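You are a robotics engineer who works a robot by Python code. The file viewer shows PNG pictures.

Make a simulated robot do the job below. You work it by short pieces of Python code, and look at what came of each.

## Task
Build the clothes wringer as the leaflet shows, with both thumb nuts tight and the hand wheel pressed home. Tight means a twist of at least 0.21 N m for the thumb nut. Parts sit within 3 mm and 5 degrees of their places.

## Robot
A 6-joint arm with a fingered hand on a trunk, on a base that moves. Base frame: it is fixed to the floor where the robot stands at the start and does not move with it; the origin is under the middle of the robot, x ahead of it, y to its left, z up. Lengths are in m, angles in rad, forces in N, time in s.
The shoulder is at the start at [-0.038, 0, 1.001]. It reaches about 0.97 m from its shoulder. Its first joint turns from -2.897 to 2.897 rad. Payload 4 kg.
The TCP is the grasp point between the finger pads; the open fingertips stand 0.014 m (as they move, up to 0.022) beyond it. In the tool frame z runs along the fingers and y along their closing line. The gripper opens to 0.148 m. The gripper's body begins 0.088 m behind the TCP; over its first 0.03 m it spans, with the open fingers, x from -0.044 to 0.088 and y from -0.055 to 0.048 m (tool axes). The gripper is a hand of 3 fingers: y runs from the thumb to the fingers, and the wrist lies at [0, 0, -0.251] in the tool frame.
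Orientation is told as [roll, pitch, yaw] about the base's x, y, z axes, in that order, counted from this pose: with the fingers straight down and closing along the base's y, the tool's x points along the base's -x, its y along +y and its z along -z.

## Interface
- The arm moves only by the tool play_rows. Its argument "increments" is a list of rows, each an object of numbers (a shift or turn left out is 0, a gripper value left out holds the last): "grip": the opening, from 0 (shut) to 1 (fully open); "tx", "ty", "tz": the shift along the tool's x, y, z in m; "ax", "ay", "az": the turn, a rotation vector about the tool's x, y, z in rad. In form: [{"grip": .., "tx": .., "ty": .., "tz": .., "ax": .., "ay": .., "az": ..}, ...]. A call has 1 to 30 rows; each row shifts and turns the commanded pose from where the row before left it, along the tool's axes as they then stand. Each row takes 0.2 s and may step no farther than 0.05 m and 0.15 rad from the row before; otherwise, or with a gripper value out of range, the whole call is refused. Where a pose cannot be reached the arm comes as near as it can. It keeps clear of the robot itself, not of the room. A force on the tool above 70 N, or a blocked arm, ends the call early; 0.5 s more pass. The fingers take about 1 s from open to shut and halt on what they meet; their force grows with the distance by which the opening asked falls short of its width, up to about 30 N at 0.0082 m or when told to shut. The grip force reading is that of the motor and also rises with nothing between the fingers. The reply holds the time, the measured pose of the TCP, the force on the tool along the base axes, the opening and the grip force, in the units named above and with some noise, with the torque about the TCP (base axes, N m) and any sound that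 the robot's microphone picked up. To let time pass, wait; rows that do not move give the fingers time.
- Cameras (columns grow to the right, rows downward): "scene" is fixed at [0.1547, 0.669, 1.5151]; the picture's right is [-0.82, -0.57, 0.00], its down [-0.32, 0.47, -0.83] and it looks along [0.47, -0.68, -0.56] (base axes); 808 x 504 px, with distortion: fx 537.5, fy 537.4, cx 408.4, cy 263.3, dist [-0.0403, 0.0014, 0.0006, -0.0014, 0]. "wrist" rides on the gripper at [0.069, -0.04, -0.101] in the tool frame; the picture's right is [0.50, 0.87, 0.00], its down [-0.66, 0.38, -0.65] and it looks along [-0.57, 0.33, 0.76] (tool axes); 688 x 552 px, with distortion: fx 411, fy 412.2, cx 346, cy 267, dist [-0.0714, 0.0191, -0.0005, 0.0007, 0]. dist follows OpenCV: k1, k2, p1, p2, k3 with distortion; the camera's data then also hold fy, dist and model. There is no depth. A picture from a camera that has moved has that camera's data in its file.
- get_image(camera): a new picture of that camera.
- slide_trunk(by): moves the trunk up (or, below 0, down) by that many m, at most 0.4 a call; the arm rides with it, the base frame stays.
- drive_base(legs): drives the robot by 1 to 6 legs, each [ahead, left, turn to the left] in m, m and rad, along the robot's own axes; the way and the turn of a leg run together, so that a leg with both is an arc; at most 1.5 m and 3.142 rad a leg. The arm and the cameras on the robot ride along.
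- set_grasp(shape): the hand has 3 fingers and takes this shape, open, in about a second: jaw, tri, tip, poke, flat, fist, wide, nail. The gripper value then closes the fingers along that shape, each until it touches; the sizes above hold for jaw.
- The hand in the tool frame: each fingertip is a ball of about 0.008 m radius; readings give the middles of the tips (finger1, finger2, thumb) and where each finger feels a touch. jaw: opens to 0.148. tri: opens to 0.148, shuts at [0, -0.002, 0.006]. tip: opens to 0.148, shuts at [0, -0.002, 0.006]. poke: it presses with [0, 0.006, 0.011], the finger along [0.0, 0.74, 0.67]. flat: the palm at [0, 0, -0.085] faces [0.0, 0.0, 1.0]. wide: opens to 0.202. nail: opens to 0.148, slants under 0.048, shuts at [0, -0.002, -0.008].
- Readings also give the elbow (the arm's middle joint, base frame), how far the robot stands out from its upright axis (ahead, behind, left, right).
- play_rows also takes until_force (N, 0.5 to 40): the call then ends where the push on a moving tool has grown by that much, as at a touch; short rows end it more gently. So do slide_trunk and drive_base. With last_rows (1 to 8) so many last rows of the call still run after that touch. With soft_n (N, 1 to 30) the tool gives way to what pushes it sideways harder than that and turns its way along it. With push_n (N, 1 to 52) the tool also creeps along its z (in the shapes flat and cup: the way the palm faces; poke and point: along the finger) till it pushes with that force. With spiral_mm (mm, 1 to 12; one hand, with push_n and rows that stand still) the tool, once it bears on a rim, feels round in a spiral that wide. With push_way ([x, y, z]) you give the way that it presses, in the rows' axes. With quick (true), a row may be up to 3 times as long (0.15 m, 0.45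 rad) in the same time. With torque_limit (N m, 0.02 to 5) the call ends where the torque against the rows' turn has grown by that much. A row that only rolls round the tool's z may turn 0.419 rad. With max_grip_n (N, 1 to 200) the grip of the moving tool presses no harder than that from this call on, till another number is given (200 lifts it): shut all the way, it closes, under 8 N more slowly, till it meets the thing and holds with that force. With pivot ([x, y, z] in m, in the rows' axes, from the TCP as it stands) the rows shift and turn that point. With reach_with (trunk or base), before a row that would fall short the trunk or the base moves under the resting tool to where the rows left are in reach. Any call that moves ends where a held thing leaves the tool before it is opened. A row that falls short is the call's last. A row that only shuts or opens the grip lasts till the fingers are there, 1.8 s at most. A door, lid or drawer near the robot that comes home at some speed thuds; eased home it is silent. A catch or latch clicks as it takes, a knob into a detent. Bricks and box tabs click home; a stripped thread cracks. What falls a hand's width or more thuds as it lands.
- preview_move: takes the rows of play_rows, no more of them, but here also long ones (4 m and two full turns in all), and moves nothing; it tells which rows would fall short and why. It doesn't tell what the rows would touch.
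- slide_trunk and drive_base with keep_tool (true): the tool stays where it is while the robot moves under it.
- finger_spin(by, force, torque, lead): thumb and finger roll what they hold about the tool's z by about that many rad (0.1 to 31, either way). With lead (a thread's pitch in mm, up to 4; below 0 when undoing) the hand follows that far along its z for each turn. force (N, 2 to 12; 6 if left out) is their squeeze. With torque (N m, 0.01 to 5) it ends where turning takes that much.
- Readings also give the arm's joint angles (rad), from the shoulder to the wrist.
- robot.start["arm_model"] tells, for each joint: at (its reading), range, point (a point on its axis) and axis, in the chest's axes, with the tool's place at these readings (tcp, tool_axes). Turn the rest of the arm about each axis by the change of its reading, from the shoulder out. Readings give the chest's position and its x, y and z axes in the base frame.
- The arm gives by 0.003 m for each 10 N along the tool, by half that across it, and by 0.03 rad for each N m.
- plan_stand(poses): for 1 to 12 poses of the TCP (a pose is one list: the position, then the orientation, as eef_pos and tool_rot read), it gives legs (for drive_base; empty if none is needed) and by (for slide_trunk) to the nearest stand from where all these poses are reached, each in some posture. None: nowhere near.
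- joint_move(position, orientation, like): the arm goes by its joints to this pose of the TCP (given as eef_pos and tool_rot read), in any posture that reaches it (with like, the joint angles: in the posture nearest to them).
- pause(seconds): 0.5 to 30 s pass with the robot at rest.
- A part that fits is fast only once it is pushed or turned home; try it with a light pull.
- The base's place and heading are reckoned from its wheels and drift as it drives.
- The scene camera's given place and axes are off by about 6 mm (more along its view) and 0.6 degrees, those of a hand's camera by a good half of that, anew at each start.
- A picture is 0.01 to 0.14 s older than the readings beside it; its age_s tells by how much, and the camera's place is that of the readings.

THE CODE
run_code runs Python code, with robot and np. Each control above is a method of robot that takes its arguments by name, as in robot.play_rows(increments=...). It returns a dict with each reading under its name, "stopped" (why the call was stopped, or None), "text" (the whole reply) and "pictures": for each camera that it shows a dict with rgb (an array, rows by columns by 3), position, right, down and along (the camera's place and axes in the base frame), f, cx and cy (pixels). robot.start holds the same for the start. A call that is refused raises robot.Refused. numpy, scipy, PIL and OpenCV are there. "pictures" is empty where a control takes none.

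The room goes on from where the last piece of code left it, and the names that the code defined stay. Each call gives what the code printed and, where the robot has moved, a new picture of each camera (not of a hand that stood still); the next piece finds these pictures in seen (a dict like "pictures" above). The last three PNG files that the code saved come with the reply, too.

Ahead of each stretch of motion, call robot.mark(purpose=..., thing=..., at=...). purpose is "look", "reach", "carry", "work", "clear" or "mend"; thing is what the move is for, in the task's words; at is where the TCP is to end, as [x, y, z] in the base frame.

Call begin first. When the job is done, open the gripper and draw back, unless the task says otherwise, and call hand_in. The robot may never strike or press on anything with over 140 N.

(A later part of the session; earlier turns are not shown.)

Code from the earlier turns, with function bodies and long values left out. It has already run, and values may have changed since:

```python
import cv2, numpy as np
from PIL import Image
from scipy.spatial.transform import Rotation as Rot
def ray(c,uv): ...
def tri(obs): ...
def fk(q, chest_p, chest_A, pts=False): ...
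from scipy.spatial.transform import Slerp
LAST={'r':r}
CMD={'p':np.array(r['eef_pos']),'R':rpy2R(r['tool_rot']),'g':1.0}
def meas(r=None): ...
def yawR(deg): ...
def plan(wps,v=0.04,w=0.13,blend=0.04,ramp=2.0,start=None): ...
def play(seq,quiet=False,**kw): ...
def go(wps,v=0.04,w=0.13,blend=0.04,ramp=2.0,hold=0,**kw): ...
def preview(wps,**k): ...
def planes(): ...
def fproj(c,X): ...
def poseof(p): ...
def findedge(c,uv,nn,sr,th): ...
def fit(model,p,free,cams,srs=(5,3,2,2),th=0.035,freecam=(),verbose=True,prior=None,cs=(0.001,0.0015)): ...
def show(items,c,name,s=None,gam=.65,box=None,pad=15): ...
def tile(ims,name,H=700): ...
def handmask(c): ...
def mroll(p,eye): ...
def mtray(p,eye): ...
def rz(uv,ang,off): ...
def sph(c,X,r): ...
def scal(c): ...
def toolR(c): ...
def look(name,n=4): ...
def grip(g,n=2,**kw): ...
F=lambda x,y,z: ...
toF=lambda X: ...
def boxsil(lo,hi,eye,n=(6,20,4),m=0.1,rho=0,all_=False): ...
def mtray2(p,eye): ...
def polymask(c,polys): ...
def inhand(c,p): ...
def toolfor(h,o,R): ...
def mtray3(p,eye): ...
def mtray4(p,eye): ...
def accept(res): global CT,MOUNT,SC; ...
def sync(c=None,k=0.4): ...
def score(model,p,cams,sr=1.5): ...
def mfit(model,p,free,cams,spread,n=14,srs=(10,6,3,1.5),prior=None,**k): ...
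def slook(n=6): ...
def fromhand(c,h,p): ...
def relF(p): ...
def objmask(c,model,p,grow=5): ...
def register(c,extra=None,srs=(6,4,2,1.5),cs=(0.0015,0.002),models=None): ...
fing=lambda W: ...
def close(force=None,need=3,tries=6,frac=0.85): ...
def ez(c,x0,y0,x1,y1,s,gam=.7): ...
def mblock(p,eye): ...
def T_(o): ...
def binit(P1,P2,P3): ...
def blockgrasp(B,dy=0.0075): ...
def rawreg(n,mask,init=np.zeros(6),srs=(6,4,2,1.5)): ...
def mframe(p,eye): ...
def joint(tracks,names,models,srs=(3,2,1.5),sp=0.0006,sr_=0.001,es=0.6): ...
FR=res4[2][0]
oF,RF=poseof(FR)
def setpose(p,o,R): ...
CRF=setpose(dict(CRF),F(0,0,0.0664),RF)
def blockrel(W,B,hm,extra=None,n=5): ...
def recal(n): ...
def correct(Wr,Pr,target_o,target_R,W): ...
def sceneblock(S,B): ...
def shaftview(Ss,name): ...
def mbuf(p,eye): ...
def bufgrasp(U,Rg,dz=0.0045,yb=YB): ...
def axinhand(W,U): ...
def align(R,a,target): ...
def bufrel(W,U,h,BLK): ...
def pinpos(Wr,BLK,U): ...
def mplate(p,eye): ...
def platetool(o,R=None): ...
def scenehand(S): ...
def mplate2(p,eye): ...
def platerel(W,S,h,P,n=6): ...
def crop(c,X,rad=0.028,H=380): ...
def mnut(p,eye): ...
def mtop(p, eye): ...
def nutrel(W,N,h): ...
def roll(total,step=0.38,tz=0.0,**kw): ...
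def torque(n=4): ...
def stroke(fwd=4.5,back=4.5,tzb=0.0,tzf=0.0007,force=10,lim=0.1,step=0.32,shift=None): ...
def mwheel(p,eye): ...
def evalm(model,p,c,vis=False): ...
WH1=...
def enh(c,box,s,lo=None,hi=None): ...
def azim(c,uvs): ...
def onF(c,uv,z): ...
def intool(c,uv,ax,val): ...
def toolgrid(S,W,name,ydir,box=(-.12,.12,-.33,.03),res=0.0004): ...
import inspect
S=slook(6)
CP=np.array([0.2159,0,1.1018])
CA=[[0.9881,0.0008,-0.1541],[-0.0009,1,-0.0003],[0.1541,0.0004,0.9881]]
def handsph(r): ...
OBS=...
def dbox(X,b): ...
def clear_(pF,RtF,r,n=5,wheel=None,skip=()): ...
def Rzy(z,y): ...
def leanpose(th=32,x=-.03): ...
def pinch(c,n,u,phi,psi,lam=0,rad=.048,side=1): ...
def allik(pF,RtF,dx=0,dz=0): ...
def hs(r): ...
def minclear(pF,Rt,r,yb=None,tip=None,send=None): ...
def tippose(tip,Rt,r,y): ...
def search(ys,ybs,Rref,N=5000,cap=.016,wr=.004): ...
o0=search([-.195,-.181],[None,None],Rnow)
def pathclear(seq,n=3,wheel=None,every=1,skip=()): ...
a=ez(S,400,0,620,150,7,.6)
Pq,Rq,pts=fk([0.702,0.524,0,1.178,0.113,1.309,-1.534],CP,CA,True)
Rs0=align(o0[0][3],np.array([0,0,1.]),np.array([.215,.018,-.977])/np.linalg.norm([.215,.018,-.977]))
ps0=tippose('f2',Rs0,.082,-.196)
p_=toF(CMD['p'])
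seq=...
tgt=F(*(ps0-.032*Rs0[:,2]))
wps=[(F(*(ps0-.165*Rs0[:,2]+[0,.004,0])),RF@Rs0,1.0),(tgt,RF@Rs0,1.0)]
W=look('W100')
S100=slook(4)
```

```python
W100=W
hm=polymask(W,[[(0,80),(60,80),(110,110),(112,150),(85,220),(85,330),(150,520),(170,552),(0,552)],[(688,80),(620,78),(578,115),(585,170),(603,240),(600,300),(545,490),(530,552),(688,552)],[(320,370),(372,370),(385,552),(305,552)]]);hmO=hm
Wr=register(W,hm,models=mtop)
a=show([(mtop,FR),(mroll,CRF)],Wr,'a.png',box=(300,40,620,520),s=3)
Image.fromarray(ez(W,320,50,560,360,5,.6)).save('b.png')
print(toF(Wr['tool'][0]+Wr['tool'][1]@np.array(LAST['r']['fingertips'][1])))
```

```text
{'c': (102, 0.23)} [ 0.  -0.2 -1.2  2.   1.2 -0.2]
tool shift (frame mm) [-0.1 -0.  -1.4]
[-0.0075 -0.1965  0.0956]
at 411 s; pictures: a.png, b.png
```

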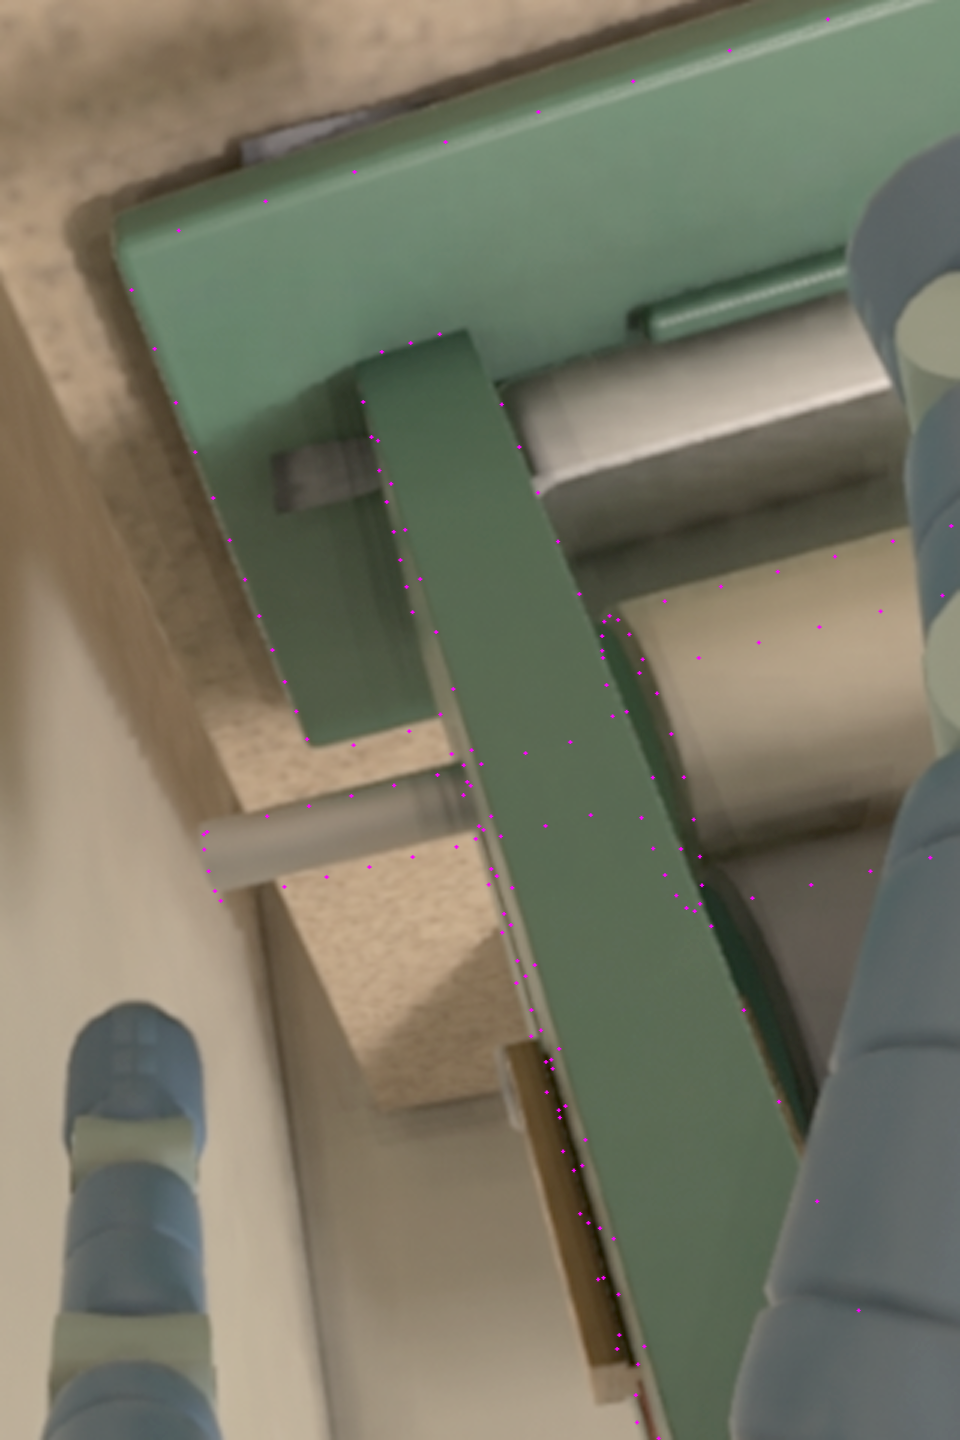

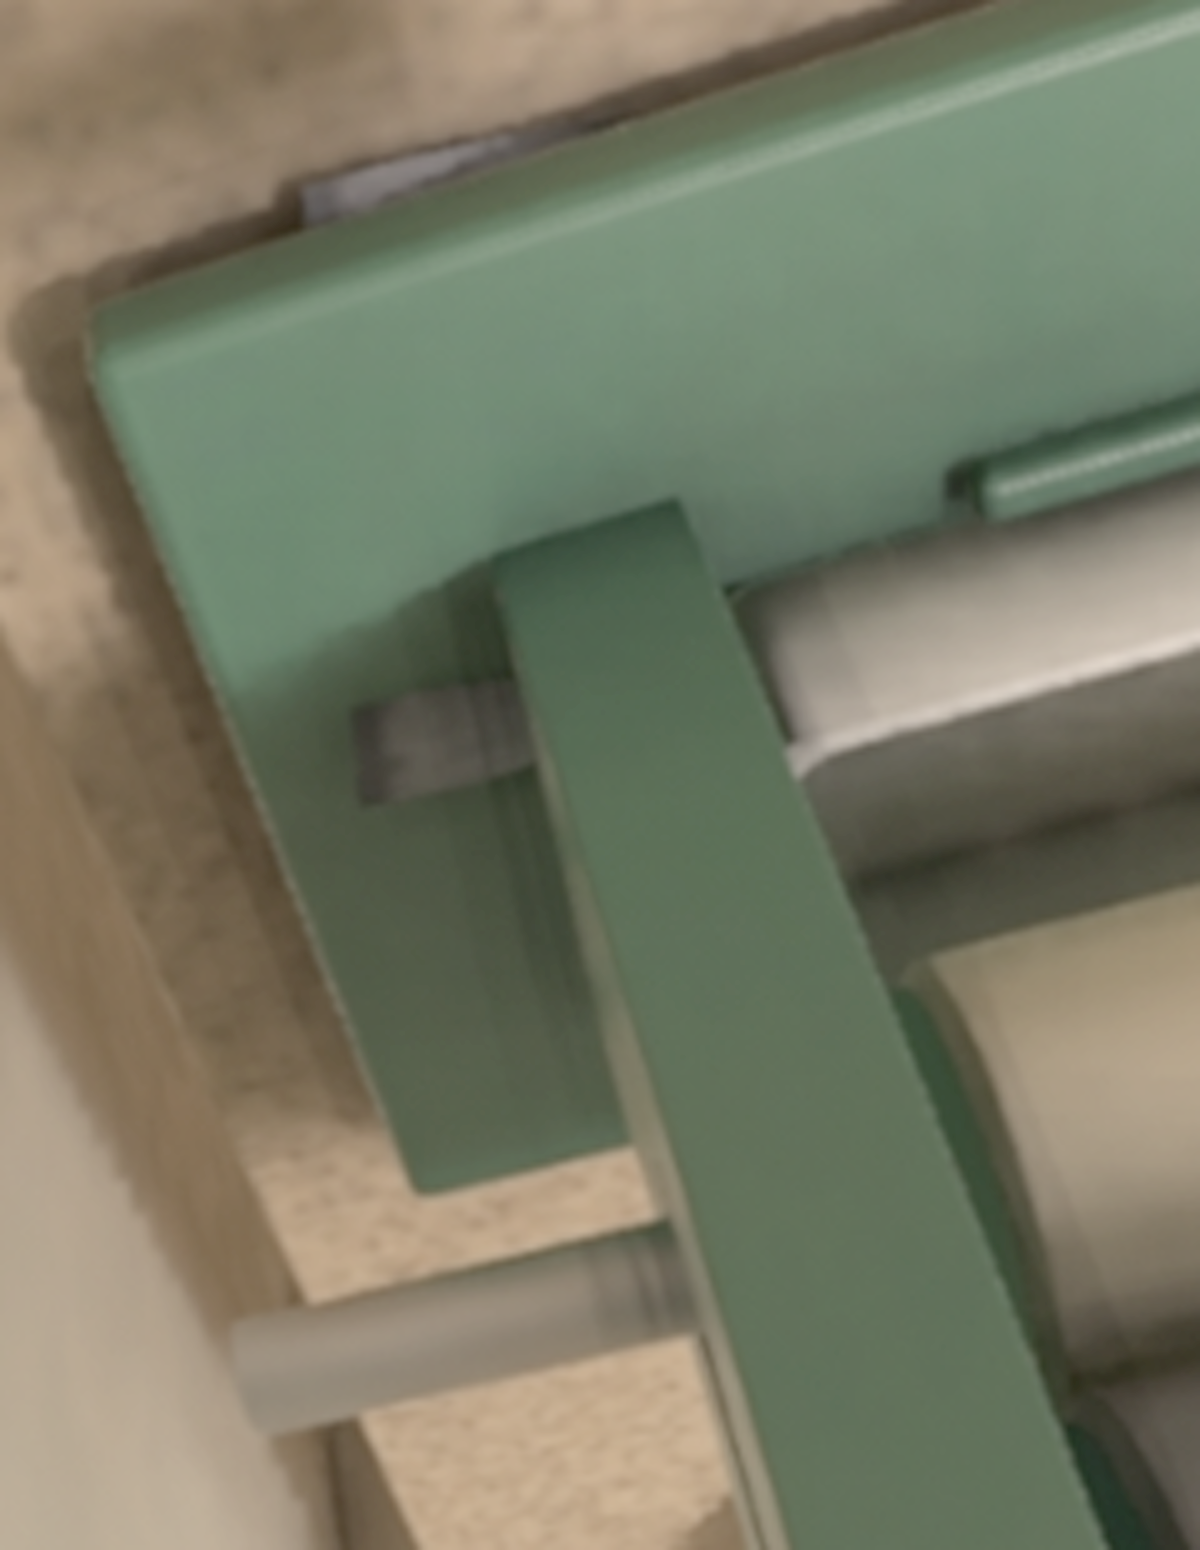

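```python
tipF=toF(Wr['tool'][0]+Wr['tool'][1]@np.array(LAST['r']['fingertips'][1]))
d1=RF@(np.array([0,-.1945,.0658])-tipF);p1=CMD['p']+d1;p2=p1+RF@[0,.016,0]
robot.mark(purpose='work',thing='cream roller: slide it left to make room for the hand wheel at the wall',at=p2.tolist())
r=go([(p1,None,None)],v=.012,ramp=1,until_force=6)
W101=look('W101')
seq=plan([(p2,None,None)],v=.003,ramp=0)
r=play(seq,until_force=6)
W=W102=look('W102');S102=slook(4)
print(toF(meas()[0]+meas()[1]@np.array(r['fingertips'][1])))
tile([ez(W101,300,250,560,480,4,.6),ez(W102,300,250,560,480,4,.6)],'a.png')
```

```text
t 413.1 pos [0.6304, -0.4262, 0.9386] rpy° [  9.63  -7.73 -39.48] F [-0.4, 0.1, -0.1] M [0.01, -0.02, 0.0] open 0.1468 gf 0.0 stop None
    fingertips: [[0.0709, 0.0401, 0.0066], [-0.0708, 0.0409, 0.0064], [0.0, -0.0816, 0.0063]] | joint angles: [0.948, 0.559, 0.0, 1.604, 0.436, 0.843, -2.114] | joints allow a turn about the tool's z of: [5.061, -0.873]
t 415.0 pos [0.6287, -0.4143, 0.9401] rpy° [  9.68  -8.02 -40.85] F [1.4, -6.1, 0.6] M [0.05, -0.02, -0.42] open 0.1475 gf 0.1 stop stopped in row 6: the force on the tool changed by as much as was asked; the commanded pose now lies on the row's line, as far along as the tool got
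    fingertips: [[0.0709, 0.0401, 0.0066], [-0.0749, 0.0381, 0.0056], [0.0, -0.0816, 0.0063]] | touch: [-, [-0.0697, 0.0417, 0.0068], -] | joint angles: [0.937, 0.529, 0.0, 1.656, 0.447, 0.813, -2.098] | joints allow a turn about the tool's z of: [5.061, -0.873] | stopped in row 6: the force on the tool changed by as much as was asked; the commanded pose now lies on the row's line, as far along as the tool got
[-0.0007 -0.1891  0.0699]
at 415 s; pictures: scene, wrist, a.png
```

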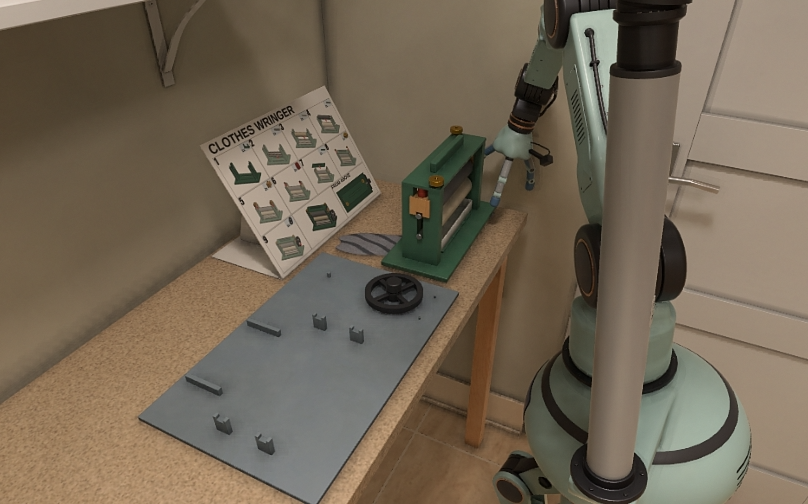

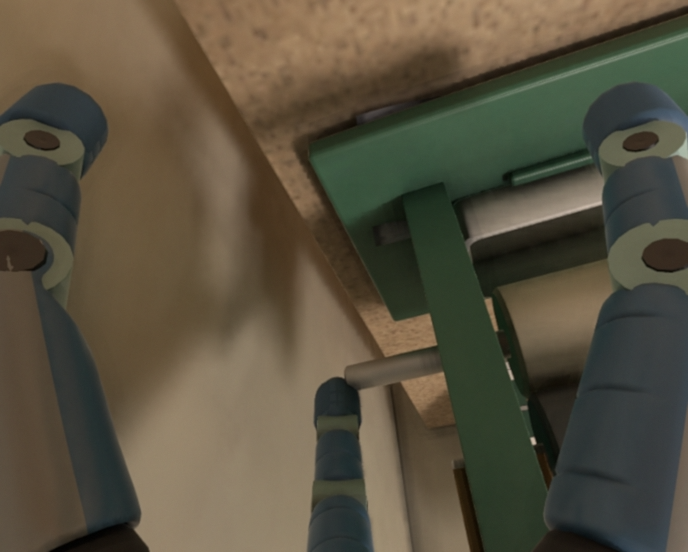

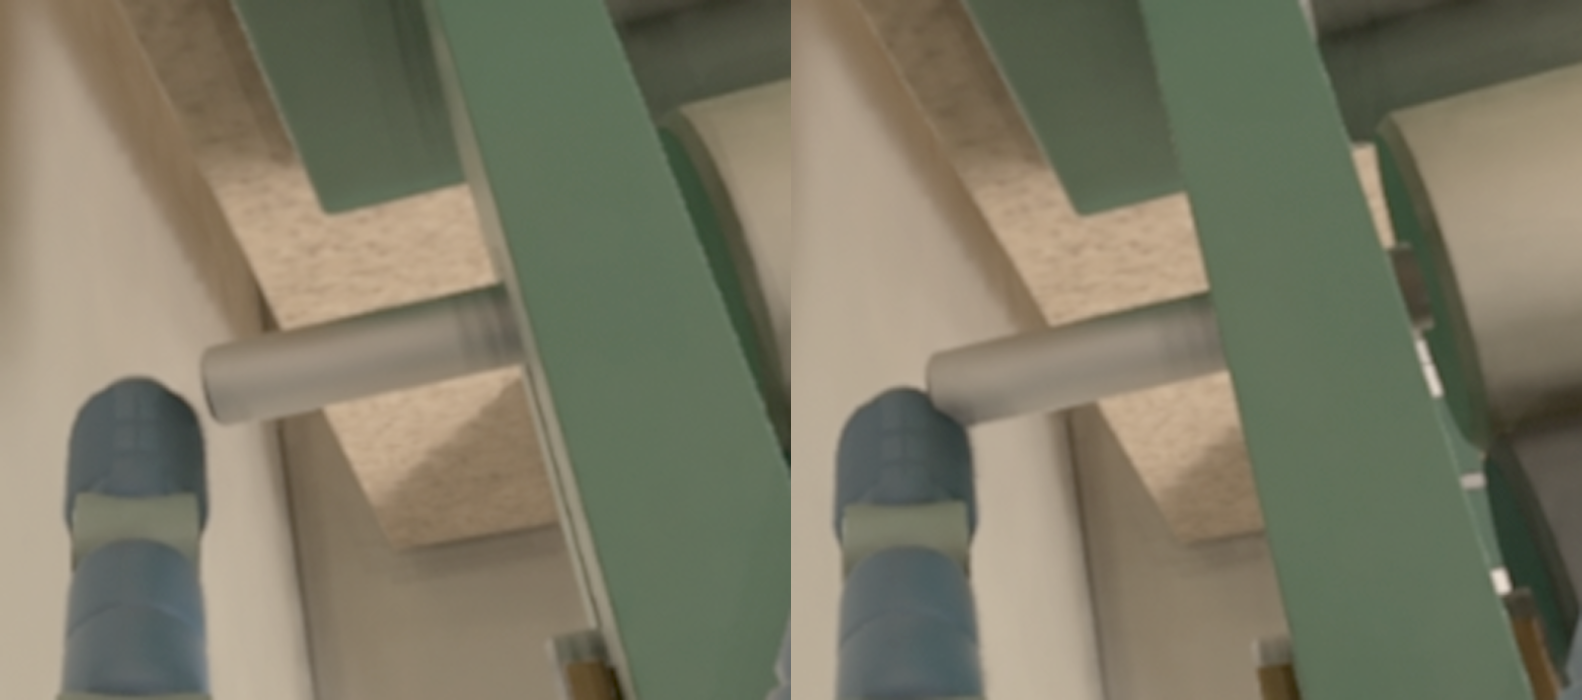

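```python
V={}
for n,c in(('a',W100),('b',W101),('c',W102)):
    V[n]=register(c,hmO,models=mtop)
    V[n]['mask']=hmO
def mshaft(p,eye):
    E,S_=mroll(p,eye);return E,S_
for n in V:
    mk=objmask(V[n],mtop,FR,3) if False else None
ims=[]
for n in V: ims.append(show([(mtop,FR),(mroll,CRF)],V[n],None,box=(320,270,560,440),s=4))
tile(ims[1:],'a.png',680)
tile([ez(S100,400,140,480,250,8,.6),ez(S102,400,140,480,250,8,.6)],'b.png')
```

```text
{'c': (102, 0.23)} [ 0.  -0.2 -1.2  2.   1.2 -0.2]
tool shift (frame mm) [-0.1 -0.  -1.4]

   {'c': (82, 0.26)} [ 0.4 -0.5 -1.8  1.7  0.9 -0.1]
tool shift (frame mm) [ 0.3 -0.4 -1.9]

   {'c': (47, 0.21)} [-1.6 -0.8 -0.   0.3 -0.4  0.6]
tool shift (frame mm) [-1.7 -0.4  0. ]
at 415 s; pictures: a.png, b.png
```

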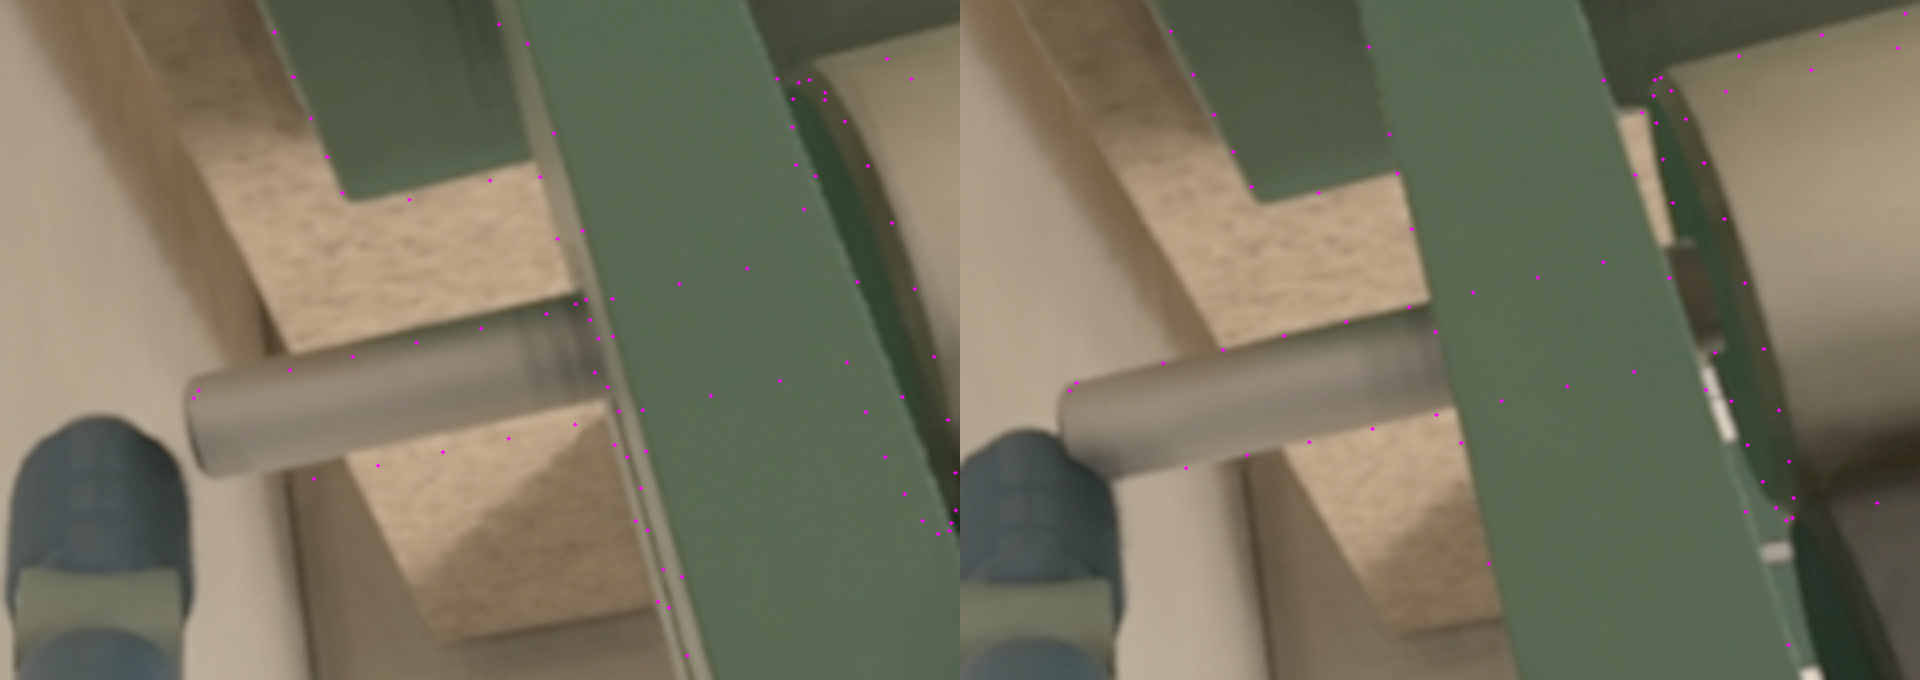

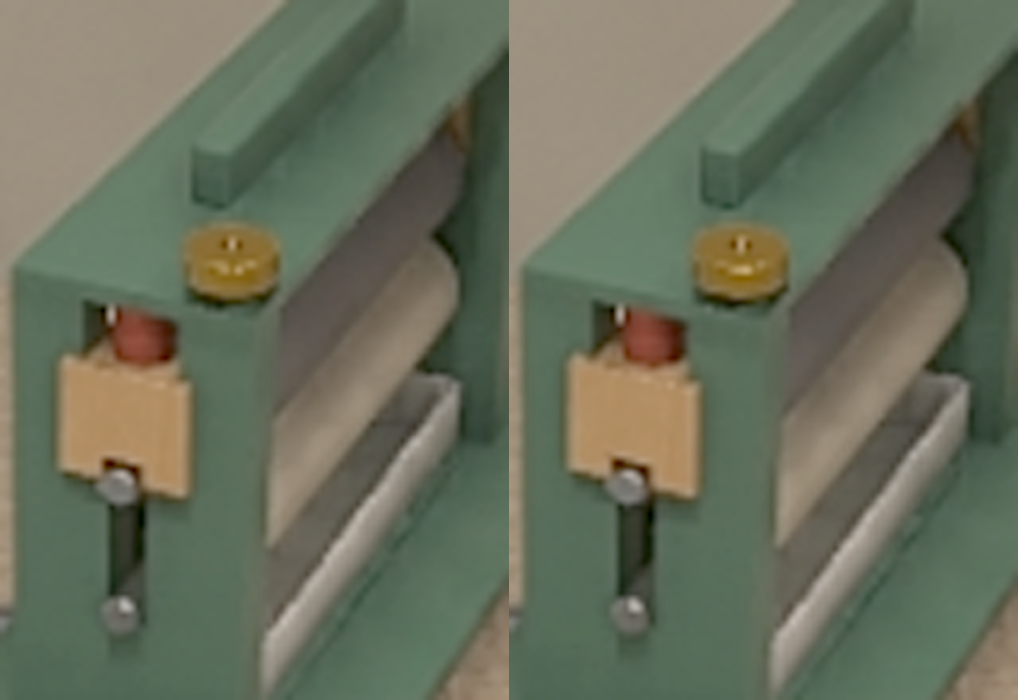

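```python
def onFy(c,uv,y):
    o=c['position'];d=ray(c,uv);d=np.array(d).reshape(-1)[-3:];oo=toF(o);dd=RF.T@d;return oo+dd*(y-oo[1])/dd[1]
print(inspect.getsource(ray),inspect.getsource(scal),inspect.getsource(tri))
Image.fromarray(ez(S102,480,60,760,340,4,.7)).save('a.png')
for y in(-.25,-.23,-.19):
    print(y,[onFy(S102,uv,y).round(3).tolist() for uv in((676,148),(674,178),(718,188))])
Image.fromarray(ez(W102,330,380,480,552,6,.7)).save('b.png')
```

```text
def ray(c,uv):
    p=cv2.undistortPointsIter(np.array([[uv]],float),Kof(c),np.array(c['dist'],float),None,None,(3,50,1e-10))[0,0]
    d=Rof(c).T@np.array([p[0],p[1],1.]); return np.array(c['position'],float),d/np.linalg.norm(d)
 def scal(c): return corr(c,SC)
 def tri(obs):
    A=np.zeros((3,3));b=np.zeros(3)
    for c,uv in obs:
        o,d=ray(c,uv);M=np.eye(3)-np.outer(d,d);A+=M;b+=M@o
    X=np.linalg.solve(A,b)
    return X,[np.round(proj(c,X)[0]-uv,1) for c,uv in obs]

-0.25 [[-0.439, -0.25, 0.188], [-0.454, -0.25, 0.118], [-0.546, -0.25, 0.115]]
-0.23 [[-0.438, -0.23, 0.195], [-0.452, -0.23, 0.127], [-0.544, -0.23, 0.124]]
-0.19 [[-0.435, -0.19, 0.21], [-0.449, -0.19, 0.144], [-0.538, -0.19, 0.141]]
at 415 s; pictures: a.png, b.png
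```

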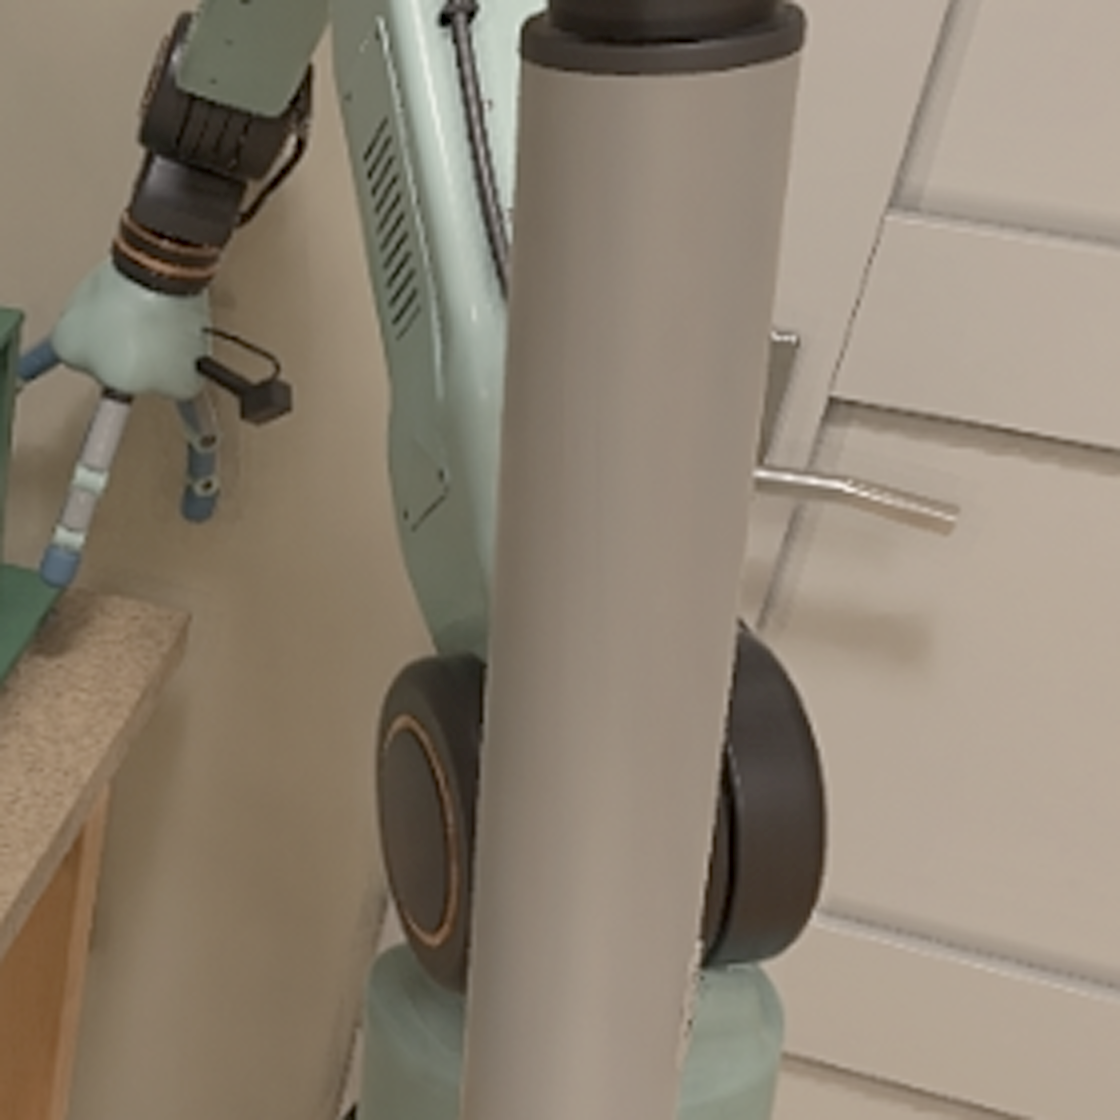

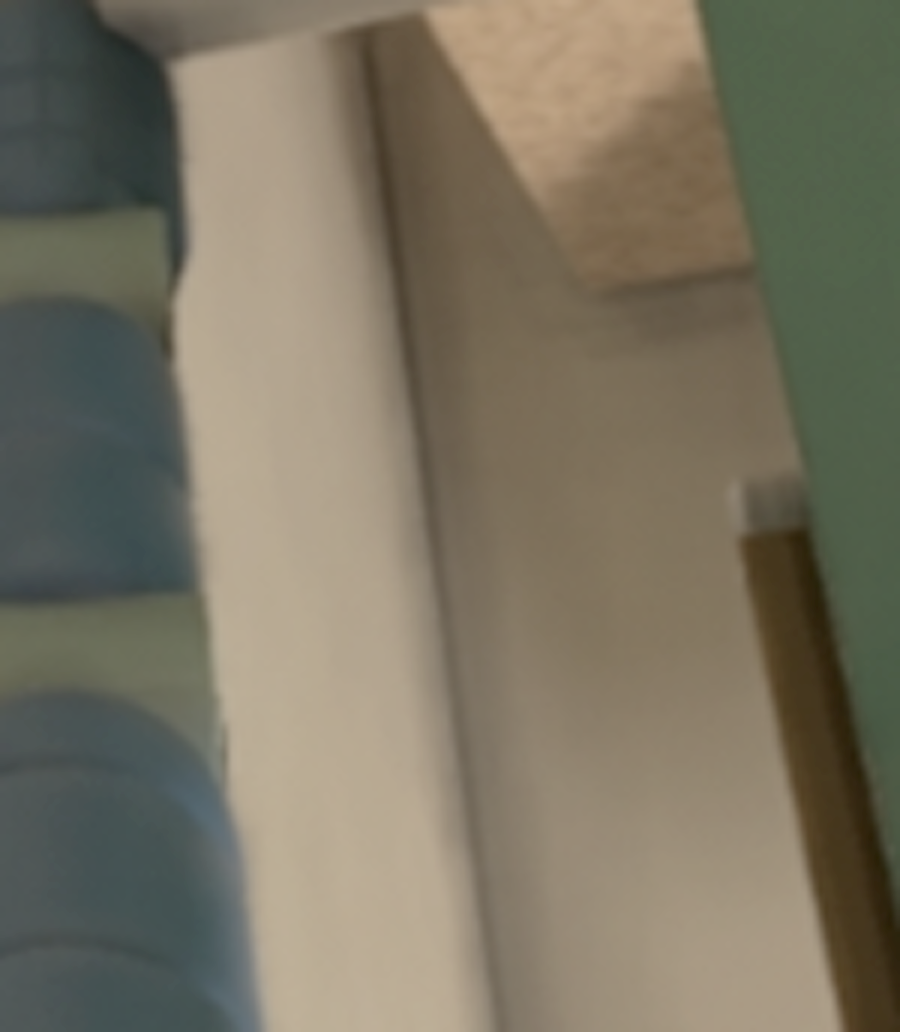

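```python
c=V['c']
def onFax(c,uv,ax,val):
    o,d=ray(c,uv);oo=toF(o);dd=RF.T@d;return oo+dd*(val-oo[ax])/dd[ax]
print('table edge',[onFax(c,uv,2,-.016).round(4).tolist() for uv in((427,428.3),(400.5,382),(240,108),(176,1))])
for xb in(.38,.40,.42,.45): print(xb,[onFax(c,uv,0,xb).round(4).tolist() for uv in((391.2,389.5),(411.2,546.2))])
print('scene corner',[onFax(S102,uv,1,-.25).round(3).tolist() for uv in((324,10),(328,80))])
# sequence reach
cW=toF(poseof(WH1)[0]);print('wheel F',cW)
gam=-130;Rk=yawR(gam)
hk=(Rk.T@(poseof(WH1)[0]-(poseof(WH1)[0]+[0,0,.037])),Rk.T@poseof(WH1)[1])
cL,nL,uL=leanpose(32,-.028);dL=np.cos(np.radians(60))*uL+np.sin(np.radians(60))*np.array([-1.,0,0])
best=None
for k in range(4):
    xk=Rot.from_rotvec(nL*k*np.pi/2).apply(dL);Rw=RF@np.c_[xk,np.cross(nL,xk),nL];ang=Rot.from_matrix(Rw@poseof(WH1)[1].T).magnitude()
    pt,Rt=toolfor(hk,F(*cL),Rw);print(k,np.degrees(ang).round(),toF(pt).round(3),clear_(toF(pt),RF.T@Rt,.034),allik(toF(pt),RF.T@Rt,-.15))
print('pick',allik(cW+[0,0,.037],RF.T@Rk,-.15))
```

```text
table edge [[0.4081, -0.2033, -0.016], [0.225, -0.1979, -0.016], [-0.0977, -0.1902, -0.016], [-0.1413, -0.1897, -0.016]]
0.38 [[0.38, -0.2392, -0.0695], [0.38, -0.2428, 0.1197]]
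0.4 [[0.4, -0.2431, -0.0771], [0.4, -0.2469, 0.1188]]
0.42 [[0.42, -0.247, -0.0848], [0.42, -0.251, 0.118]]
0.45 [[0.45, -0.253, -0.0962], [0.45, -0.2571, 0.1168]]
scene corner [[0.439, -0.25, 0.392], [0.443, -0.25, 0.216]]
wheel F [-0.0014  0.2619 -0.005 ]
0 82.0 [-0.028  0.194  0.056] mat/f1tip:25 upL/f2tip:29 table/f1tip:33 base/f1tip:37 blkL/f2tip:38 [[-0.3, 0.64, 0.0, 1.79, -1.2, 1.22, 0.82], [-0.3, 0.64, 0.0, 1.79, 1.94, -1.22, -2.32]]
1 153.0 [-0.028  0.194  0.056] upL/thtip:25 blkL/thtip:30 mat/f2tip:35 base/f2tip:39 table/f2tip:43 [[-0.3, 0.63, 0.0, 1.79, -1.19, 1.2, -0.76], [-0.3, 0.63, 0.0, 1.79, 1.95, -1.2, 2.38]]
2 129.0 [-0.028  0.194  0.056] upL/f1tip:26 mat/f2tip:31 blkL/f1tip:36 base/f2tip:38 table/f2tip:39 [[-0.3, 0.64, 0.0, 1.77, -1.17, 1.22, -2.35], [-0.3, 0.64, 0.0, 1.77, 1.97, -1.22, 0.79]]
3 66.0 [-0.028  0.194  0.056] mat/thtip:24 table/thtip:32 upL/f2tip:34 base/thtip:37 blkL/f1tip:52 [[-0.3, 0.65, 0.0, 1.77, 1.96, -1.23, -0.77], [-0.3, 0.65, 0.0, 1.77, -1.18, 1.23, 2.38]]
pick [[-0.02, 0.51, 0.0, 1.66, -0.0, 0.82, 0.72]]
at 415 s; pictures: none, as the robot has not moved
```

```python
robot.mark(purpose='look',thing='room between the shaft end and the wall, for the hand wheel',at=(CMD['p']+RF@[0,-.02,0]).tolist())
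r=play(plan([(CMD['p']+RF@[0,-.006,0],None,None)],v=.003,ramp=0))
r=play(plan([(CMD['p']+RF@[0,-.022,0],None,None)],v=.002,ramp=0),until_force=1.5)
W=W103=look('W103');W103r=register(W103,hmO,models=mtop)
for c_0 in(W103,W103r):
    print([toF(c_0['tool'][0]+c_0['tool'][1]@np.array(t)).round(4) for t in r['fingertips']])
```

```text
t 415.9 pos [0.631, -0.4213, 0.9393] rpy° [  9.85  -8.08 -40.74] F [1.4, -5.9, -1.0] M [0.06, 0.01, -0.41] open 0.1464 gf 0.2 stop None
    fingertips: [[0.0709, 0.0401, 0.0066], [-0.0696, 0.0423, 0.0066], [0.0, -0.0816, 0.0063]] | touch: [-, [-0.0652, 0.046, 0.0072], -] | joint angles: [0.942, 0.543, 0.0, 1.63, 0.445, 0.827, -2.1] | joints allow a turn about the tool's z of: [5.061, -0.873]
t 418.7 pos [0.6327, -0.4369, 0.9388] rpy° [  9.85  -7.91 -39.59] F [-0.6, 0.2, 0.1] M [-0.02, 0.01, -0.01] open 0.1464 gf 0.1 stop stopped in row 11: the force on the tool changed by as much as was asked; the commanded pose now lies on the row's line, as far along as the tool got
    fingertips: [[0.0709, 0.0401, 0.0066], [-0.0718, 0.0405, 0.0061], [0.0, -0.0816, 0.0063]] | joint angles: [0.956, 0.581, 0.0, 1.564, 0.436, 0.862, -2.117] | joints allow a turn about the tool's z of: [5.061, -0.873] | stopped in row 11: the force on the tool changed by as much as was asked; the commanded pose now lies on the row's line, as far along as the tool got

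   {'c': (70, 0.26)} [ 0.4 -0.6 -1.1 -0.1  0.5 -0.9]
tool shift (frame mm) [ 0.2 -0.7 -1.1]
[array([-0.0925, -0.0996,  0.0495]), array([ 0.0003, -0.2065,  0.0679]), array([-0.1355, -0.2332,  0.0375])]
[array([-0.0922, -0.1002,  0.0484]), array([ 0.0005, -0.2072,  0.0667]), array([-0.1353, -0.2338,  0.0364])]
at 419 s; pictures: scene, wrist
```

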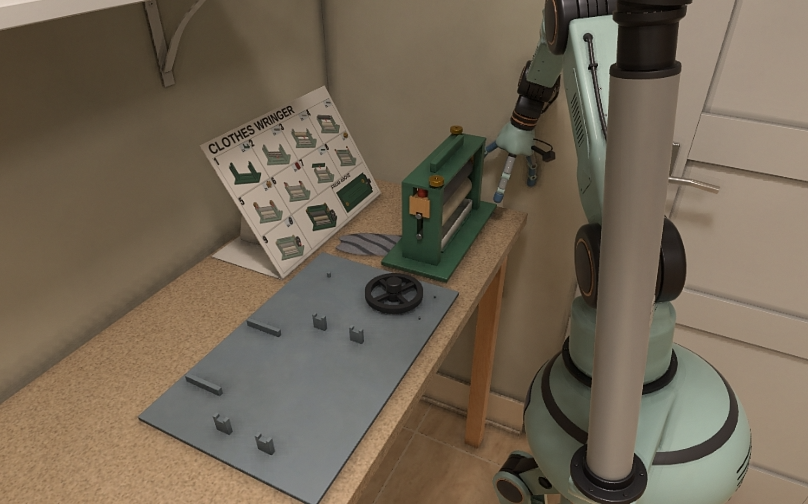

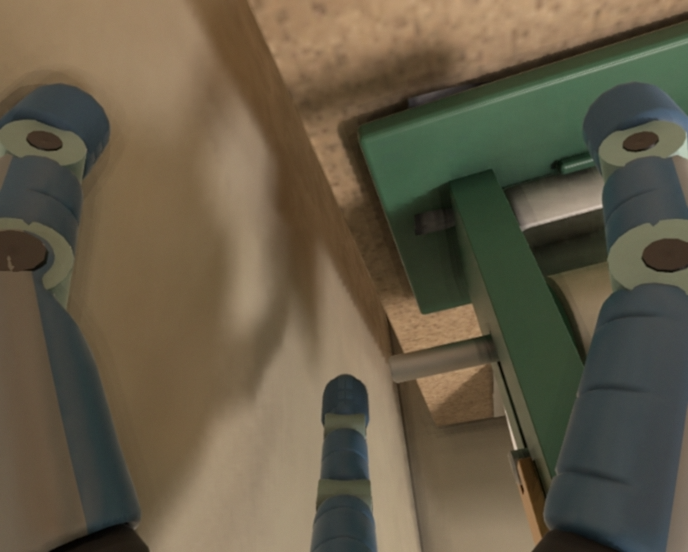

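```python
r=play(plan([(CMD['p']+RF@[0,-.010,0],None,None)],v=.001,ramp=0),until_force=1.5)
print(r['text'])
W=W104=look('W104');W104r=register(W104,hmO,models=mtop)
for c_0 in(W104,W104r):
    print([toF(c_0['tool'][0]+c_0['tool'][1]@np.array(t)).round(4) for t in r['fingertips']])
```

```text
t 419.7 pos [0.6329, -0.4369, 0.9388] rpy° [  9.85  -7.91 -39.59] F [-0.5, 1.3, -0.1] M [-0.01, 0.01, 0.02] open 0.1472 gf 0.0 stop stopped in row 3: the force on the tool changed by as much as was asked; the commanded pose now lies on the row's line, as far along as the tool got
    fingertips: [[0.0709, 0.0401, 0.0066], [-0.0718, 0.0405, 0.0061], [0.0, -0.0816, 0.0063]] | touch: [-, -, [-0.0046, -0.0881, 0.0044]] | joint angles: [0.956, 0.583, 0.0, 1.562, 0.436, 0.862, -2.115] | joints allow a turn about the tool's z of: [5.061, -0.873] | stopped in row 3: the force on the tool changed by as much as was asked; the commanded pose now lies on the row's line, as far along as the tool got
time: 419.7
eef_pos: [0.6329, -0.4369, 0.9388]
tool_rot: [0.172, -0.138, -0.691]
contact_force: [-0.5, 1.3, -0.1]
moment: [-0.01, 0.01, 0.02]
opening: 0.1472
grasp_force: 0.0
shape: tip
fingertips: [[0.0709, 0.0401, 0.0066], [-0.0718, 0.0405, 0.0061], [0.0, -0.0816, 0.0063]]
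touch: [-, -, [-0.0046, -0.0881, 0.0044]]
joint angles: [0.956, 0.583, 0.0, 1.562, 0.436, 0.862, -2.115]
elbow: [0.4272, -0.1924, 1.3646]
joints allow a turn about the tool's z of: [5.061, -0.873]
trunk travel left (down, up): [-0.25, 0.067]
robot x, y, heading: [0.2787, -0.0027, -0.001]
stands out: [0.448, 0.293, 0.352, 0.513]
chest position: [0.2168, -0.0007, 1.1036]
chest axes: [[0.988, 0.0008, -0.1543], [-0.0009, 1.0, -0.0001], [0.1543, 0.0002, 0.988]]
stopped in row 3: the force on the tool changed by as much as was asked; the commanded pose now lies on the row's line, as far along as the tool got

   {'c': (70, 0.24)} [ 0.8 -0.4 -1.8  0.5  0.6 -1.3]
tool shift (frame mm) [ 0.6 -0.6 -1.8]
[array([-0.0922, -0.0996,  0.0495]), array([ 0.0005, -0.2065,  0.0679]), array([-0.1353, -0.2332,  0.0375])]
[array([-0.0915, -0.1002,  0.0477]), array([ 0.0011, -0.2072,  0.066 ]), array([-0.1347, -0.2337,  0.0356])]
at 420 s; pictures: scene, wrist
```

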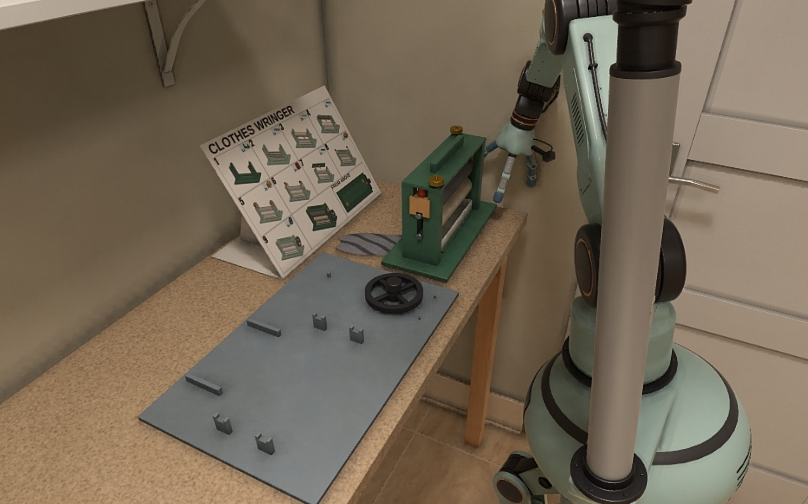

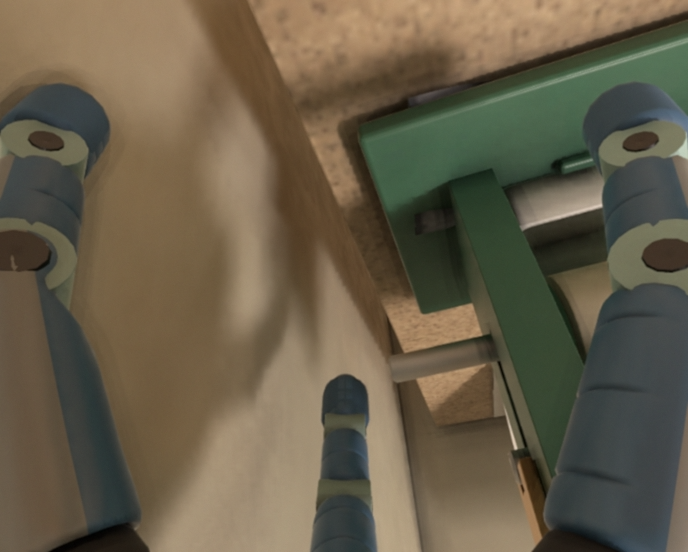

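```python
OBS['wall']=((-1,-1,-1),(1,-.2425,1));OBS['casing']=((-.4,-1,-1),(-.29,-.22,1));OBS['handleD']=((-.6,-1,.09),(-.42,-.16,.22))
BX=np.array([b[0] for b in OBS.values()]);BY=np.array([b[1] for b in OBS.values()])
sync(W104,1.0)
p_=toF(CMD['p'])
wps=[(F(*(p_+[-.008,.012,.03])),None,.8),(F(*(p_+[-.03,.07,.09])),None,.36)]
seq=plan(wps,v=.025,blend=.02);pathclear(seq,4)
robot.mark(purpose='clear',thing='cream roller',at=wps[-1][0].tolist())
r=play(seq)
robot.mark(purpose='reach',thing='hand wheel (step back for room to tilt the hand)',at=(CMD['p']+[-.15,0,0]).tolist())
r=robot.drive_base(legs=[[-0.15,0,0]]);LAST['r']=r;print(r['text'])
CMD['p'],CMD['R']=meas(r)
```

```text
0 [-0.079 -0.177  0.064] 0.96 wall/thtip:5 plate/body:24 upR/body:25 blkR/body:43
1 [-0.082 -0.171  0.078] 0.87 wall/thspur:13 plate/body:26 upR/body:27 blkR/f2m:41
2 [-0.089 -0.158  0.098] 0.73 blkR/f2tip:27 wall/wrist:27 plate/f2p:28 upR/f2p:30
3 [-0.095 -0.141  0.115] 0.6 upR/f2tip:13 plate/f2m:13 blkR/f2tip:20 wall/wrist:44
4 [-0.101 -0.124  0.132] 0.47 plate/f2m:7 upR/f2m:7 blkR/f2d:30 rolls/f2tip:38
5 [-0.105 -0.114  0.143] 0.39 upR/f2m:16 plate/f2m:16 blkR/f2d:40 rolls/f2tip:41
6 [-0.107 -0.109  0.148] 0.36 upR/f2m:20 plate/f2m:20 rolls/f2tip:44 blkR/f2d:44
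t 421.6 pos [0.5919, -0.3714, 1.0282] rpy° [  9.85  -7.91 -39.59] F [0.4, -0.6, -0.7] M [-0.02, 0.06, -0.02] open 0.063 gf 4.5 stop None
    fingertips: [[0.0329, 0.019, 0.0063], [-0.0316, 0.0181, 0.0062], [-0.0005, -0.042, 0.0056]] | joint angles: [0.974, 0.281, 0.0, 1.787, 0.414, 0.937, -2.093] | joints allow a turn about the tool's z of: [5.061, -0.873]
time: 423.3
eef_pos: [0.4421, -0.3725, 1.0279]
tool_rot: [0.172, -0.138, -0.691]
contact_force: [0.1, -0.7, 0.2]
moment: [0.02, -0.01, -0.01]
opening: 0.0527
grasp_force: 0.1
shape: tip
fingertips: [[0.0298, 0.0163, 0.0058], [-0.0298, 0.0167, 0.0066], [0.0, -0.0351, 0.0058]]
joint angles: [0.974, 0.283, 0.0, 1.787, 0.414, 0.939, -2.093]
elbow: [0.2342, -0.1147, 1.4316]
trunk travel left (down, up): [-0.25, 0.067]
robot x, y, heading: [0.1298, 0.0008, 0.0]
stands out: [0.375, 0.293, 0.352, 0.439]
chest position: [0.0681, -0.0003, 1.1034]
chest axes: [[0.9881, 0.0004, -0.1536], [-0.0004, 1.0, 0.0], [0.1536, 0.0001, 0.9881]]
at 423 s; pictures: scene, wrist
```

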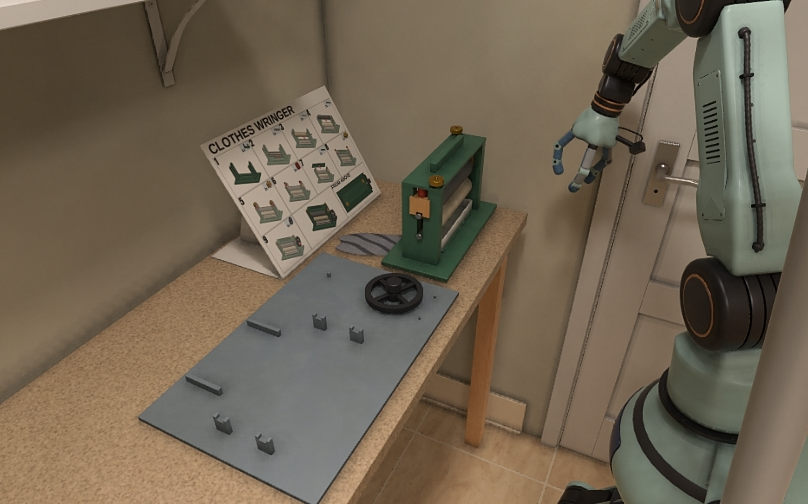

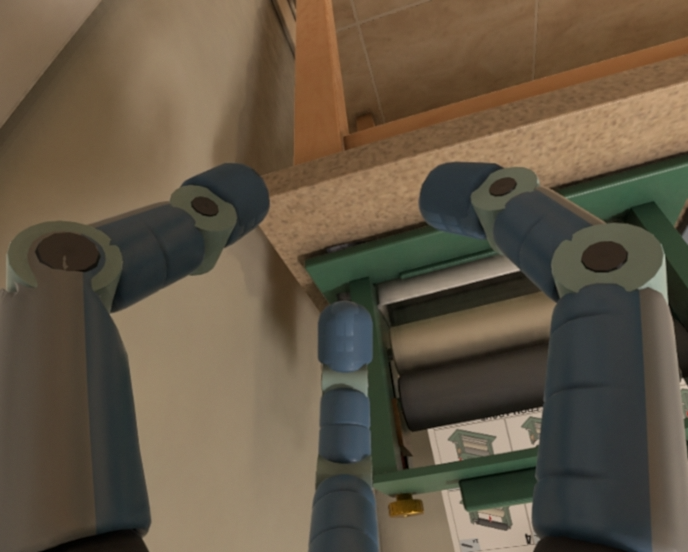

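```python
W105=look('W105');CP=np.array(r['chest position']);CA=r['chest axes']
hm=polymask(W105,[[(0,552),(0,240),(40,215),(110,225),(175,185),(235,160),(272,180),(272,220),(215,275),(120,320),(135,370),(155,552)],[(688,552),(688,300),(665,245),(600,218),(540,172),(490,158),(430,160),(415,200),(440,235),(490,250),(552,305),(528,552)],[(315,298),(378,298),(382,552),(305,552)]]);hm36=hm
W105r=register(W105,hm,models=mtop,cs=(.004,.004))
oW=poseof(WH1)[0];Rk=yawR(-130)
Rmid=Slerp([0,1],Rot.from_matrix([CMD['R'],Rk]))(.75).as_matrix()
wps=[(F(-.105,.2,.135),Rmid,.32),(oW+[0,0,.095],Rk,.32)]
seq=plan(wps,v=.042,blend=.07);pathclear(seq,3)
robot.mark(purpose='reach',thing='hand wheel',at=(oW+[0,0,.037]).tolist())
r=go(wps,v=.042,blend=.07,hold=1)
W=W106=look('W106');S106=slook(4)
```

```text
{'c': (155, 0.25)} [ 0.3 -0.6  0.2  2.2 -2.1  2.8]
tool shift (frame mm) [ 0.4 -0.2  0.4]
0 [-0.25  -0.078  0.148] 0.36 casing/wrist:86 wall/wrist:109 handleD/cam:110
1 [-0.241 -0.059  0.147] 0.36 casing/wrist:107 handleD/thspur:126 wall/wrist:129
2 [-0.225 -0.029  0.146] 0.35 plate/f2spur:134 casing/wrist:140 upR/f2spur:144
3 [-0.209  0.001  0.145] 0.35 plate/f2spur:122 upR/f2spur:144 rolls/f2spur:149
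4 [-0.194  0.03   0.143] 0.34 plate/f2spur:111 nutL/f1spur:133 rolls/f2d:137
5 [-0.178  0.06   0.142] 0.34 plate/f2spur:100 nutL/f1m:108 upL/f1m:112
6 [-0.163  0.09   0.14 ] 0.34 nutL/f1spur:85 plate/f1spur:88 upL/f1spur:89
7 [-0.147  0.12   0.139] 0.33 nutL/f1m:67 plate/f1m:71 upL/f1m:72
8 [-0.131  0.15   0.137] 0.33 nutL/f1m:60 plate/f1m:65 upL/f1m:66
9 [-0.114  0.178  0.134] 0.32 nutL/body:53 upL/f2m:58 plate/f2m:58
10 [-0.091  0.203  0.127] 0.32 nutL/f2m:38 plate/f2m:42 upL/f2m:42
11 [-0.062  0.225  0.116] 0.32 nutL/f2spur:28 plate/f2spur:30 upL/f2spur:31
12 [-0.03   0.244  0.103] 0.32 upL/f2spur:36 blkL/f2spur:37 plate/f2spur:40
13 [-0.009  0.256  0.094] 0.32 blkL/f2spur:43 upL/f2spur:49 plate/f2spur:56
14 [-0.001  0.261  0.09 ] 0.32 blkL/f2spur:48 upL/f2spur:54 plate/f2spur:62
t 426.9 pos [0.6354, 0.0108, 0.9658] rpy° [   0.23   -0.23 -130.23] F [-0.2, -0.8, 0.1] M [0.01, -0.02, 0.04] open 0.0481 gf 0.0 stop None
    fingertips: [[0.0277, 0.0156, 0.0069], [-0.0272, 0.0154, 0.0062], [-0.0001, -0.0322, 0.0066]] | joint angles: [-0.023, 0.426, 0.0, 1.623, -0.009, 0.939, 0.73] | joints allow a turn about the tool's z of: [2.269, -3.665]
at 427 s; pictures: scene, wrist
```

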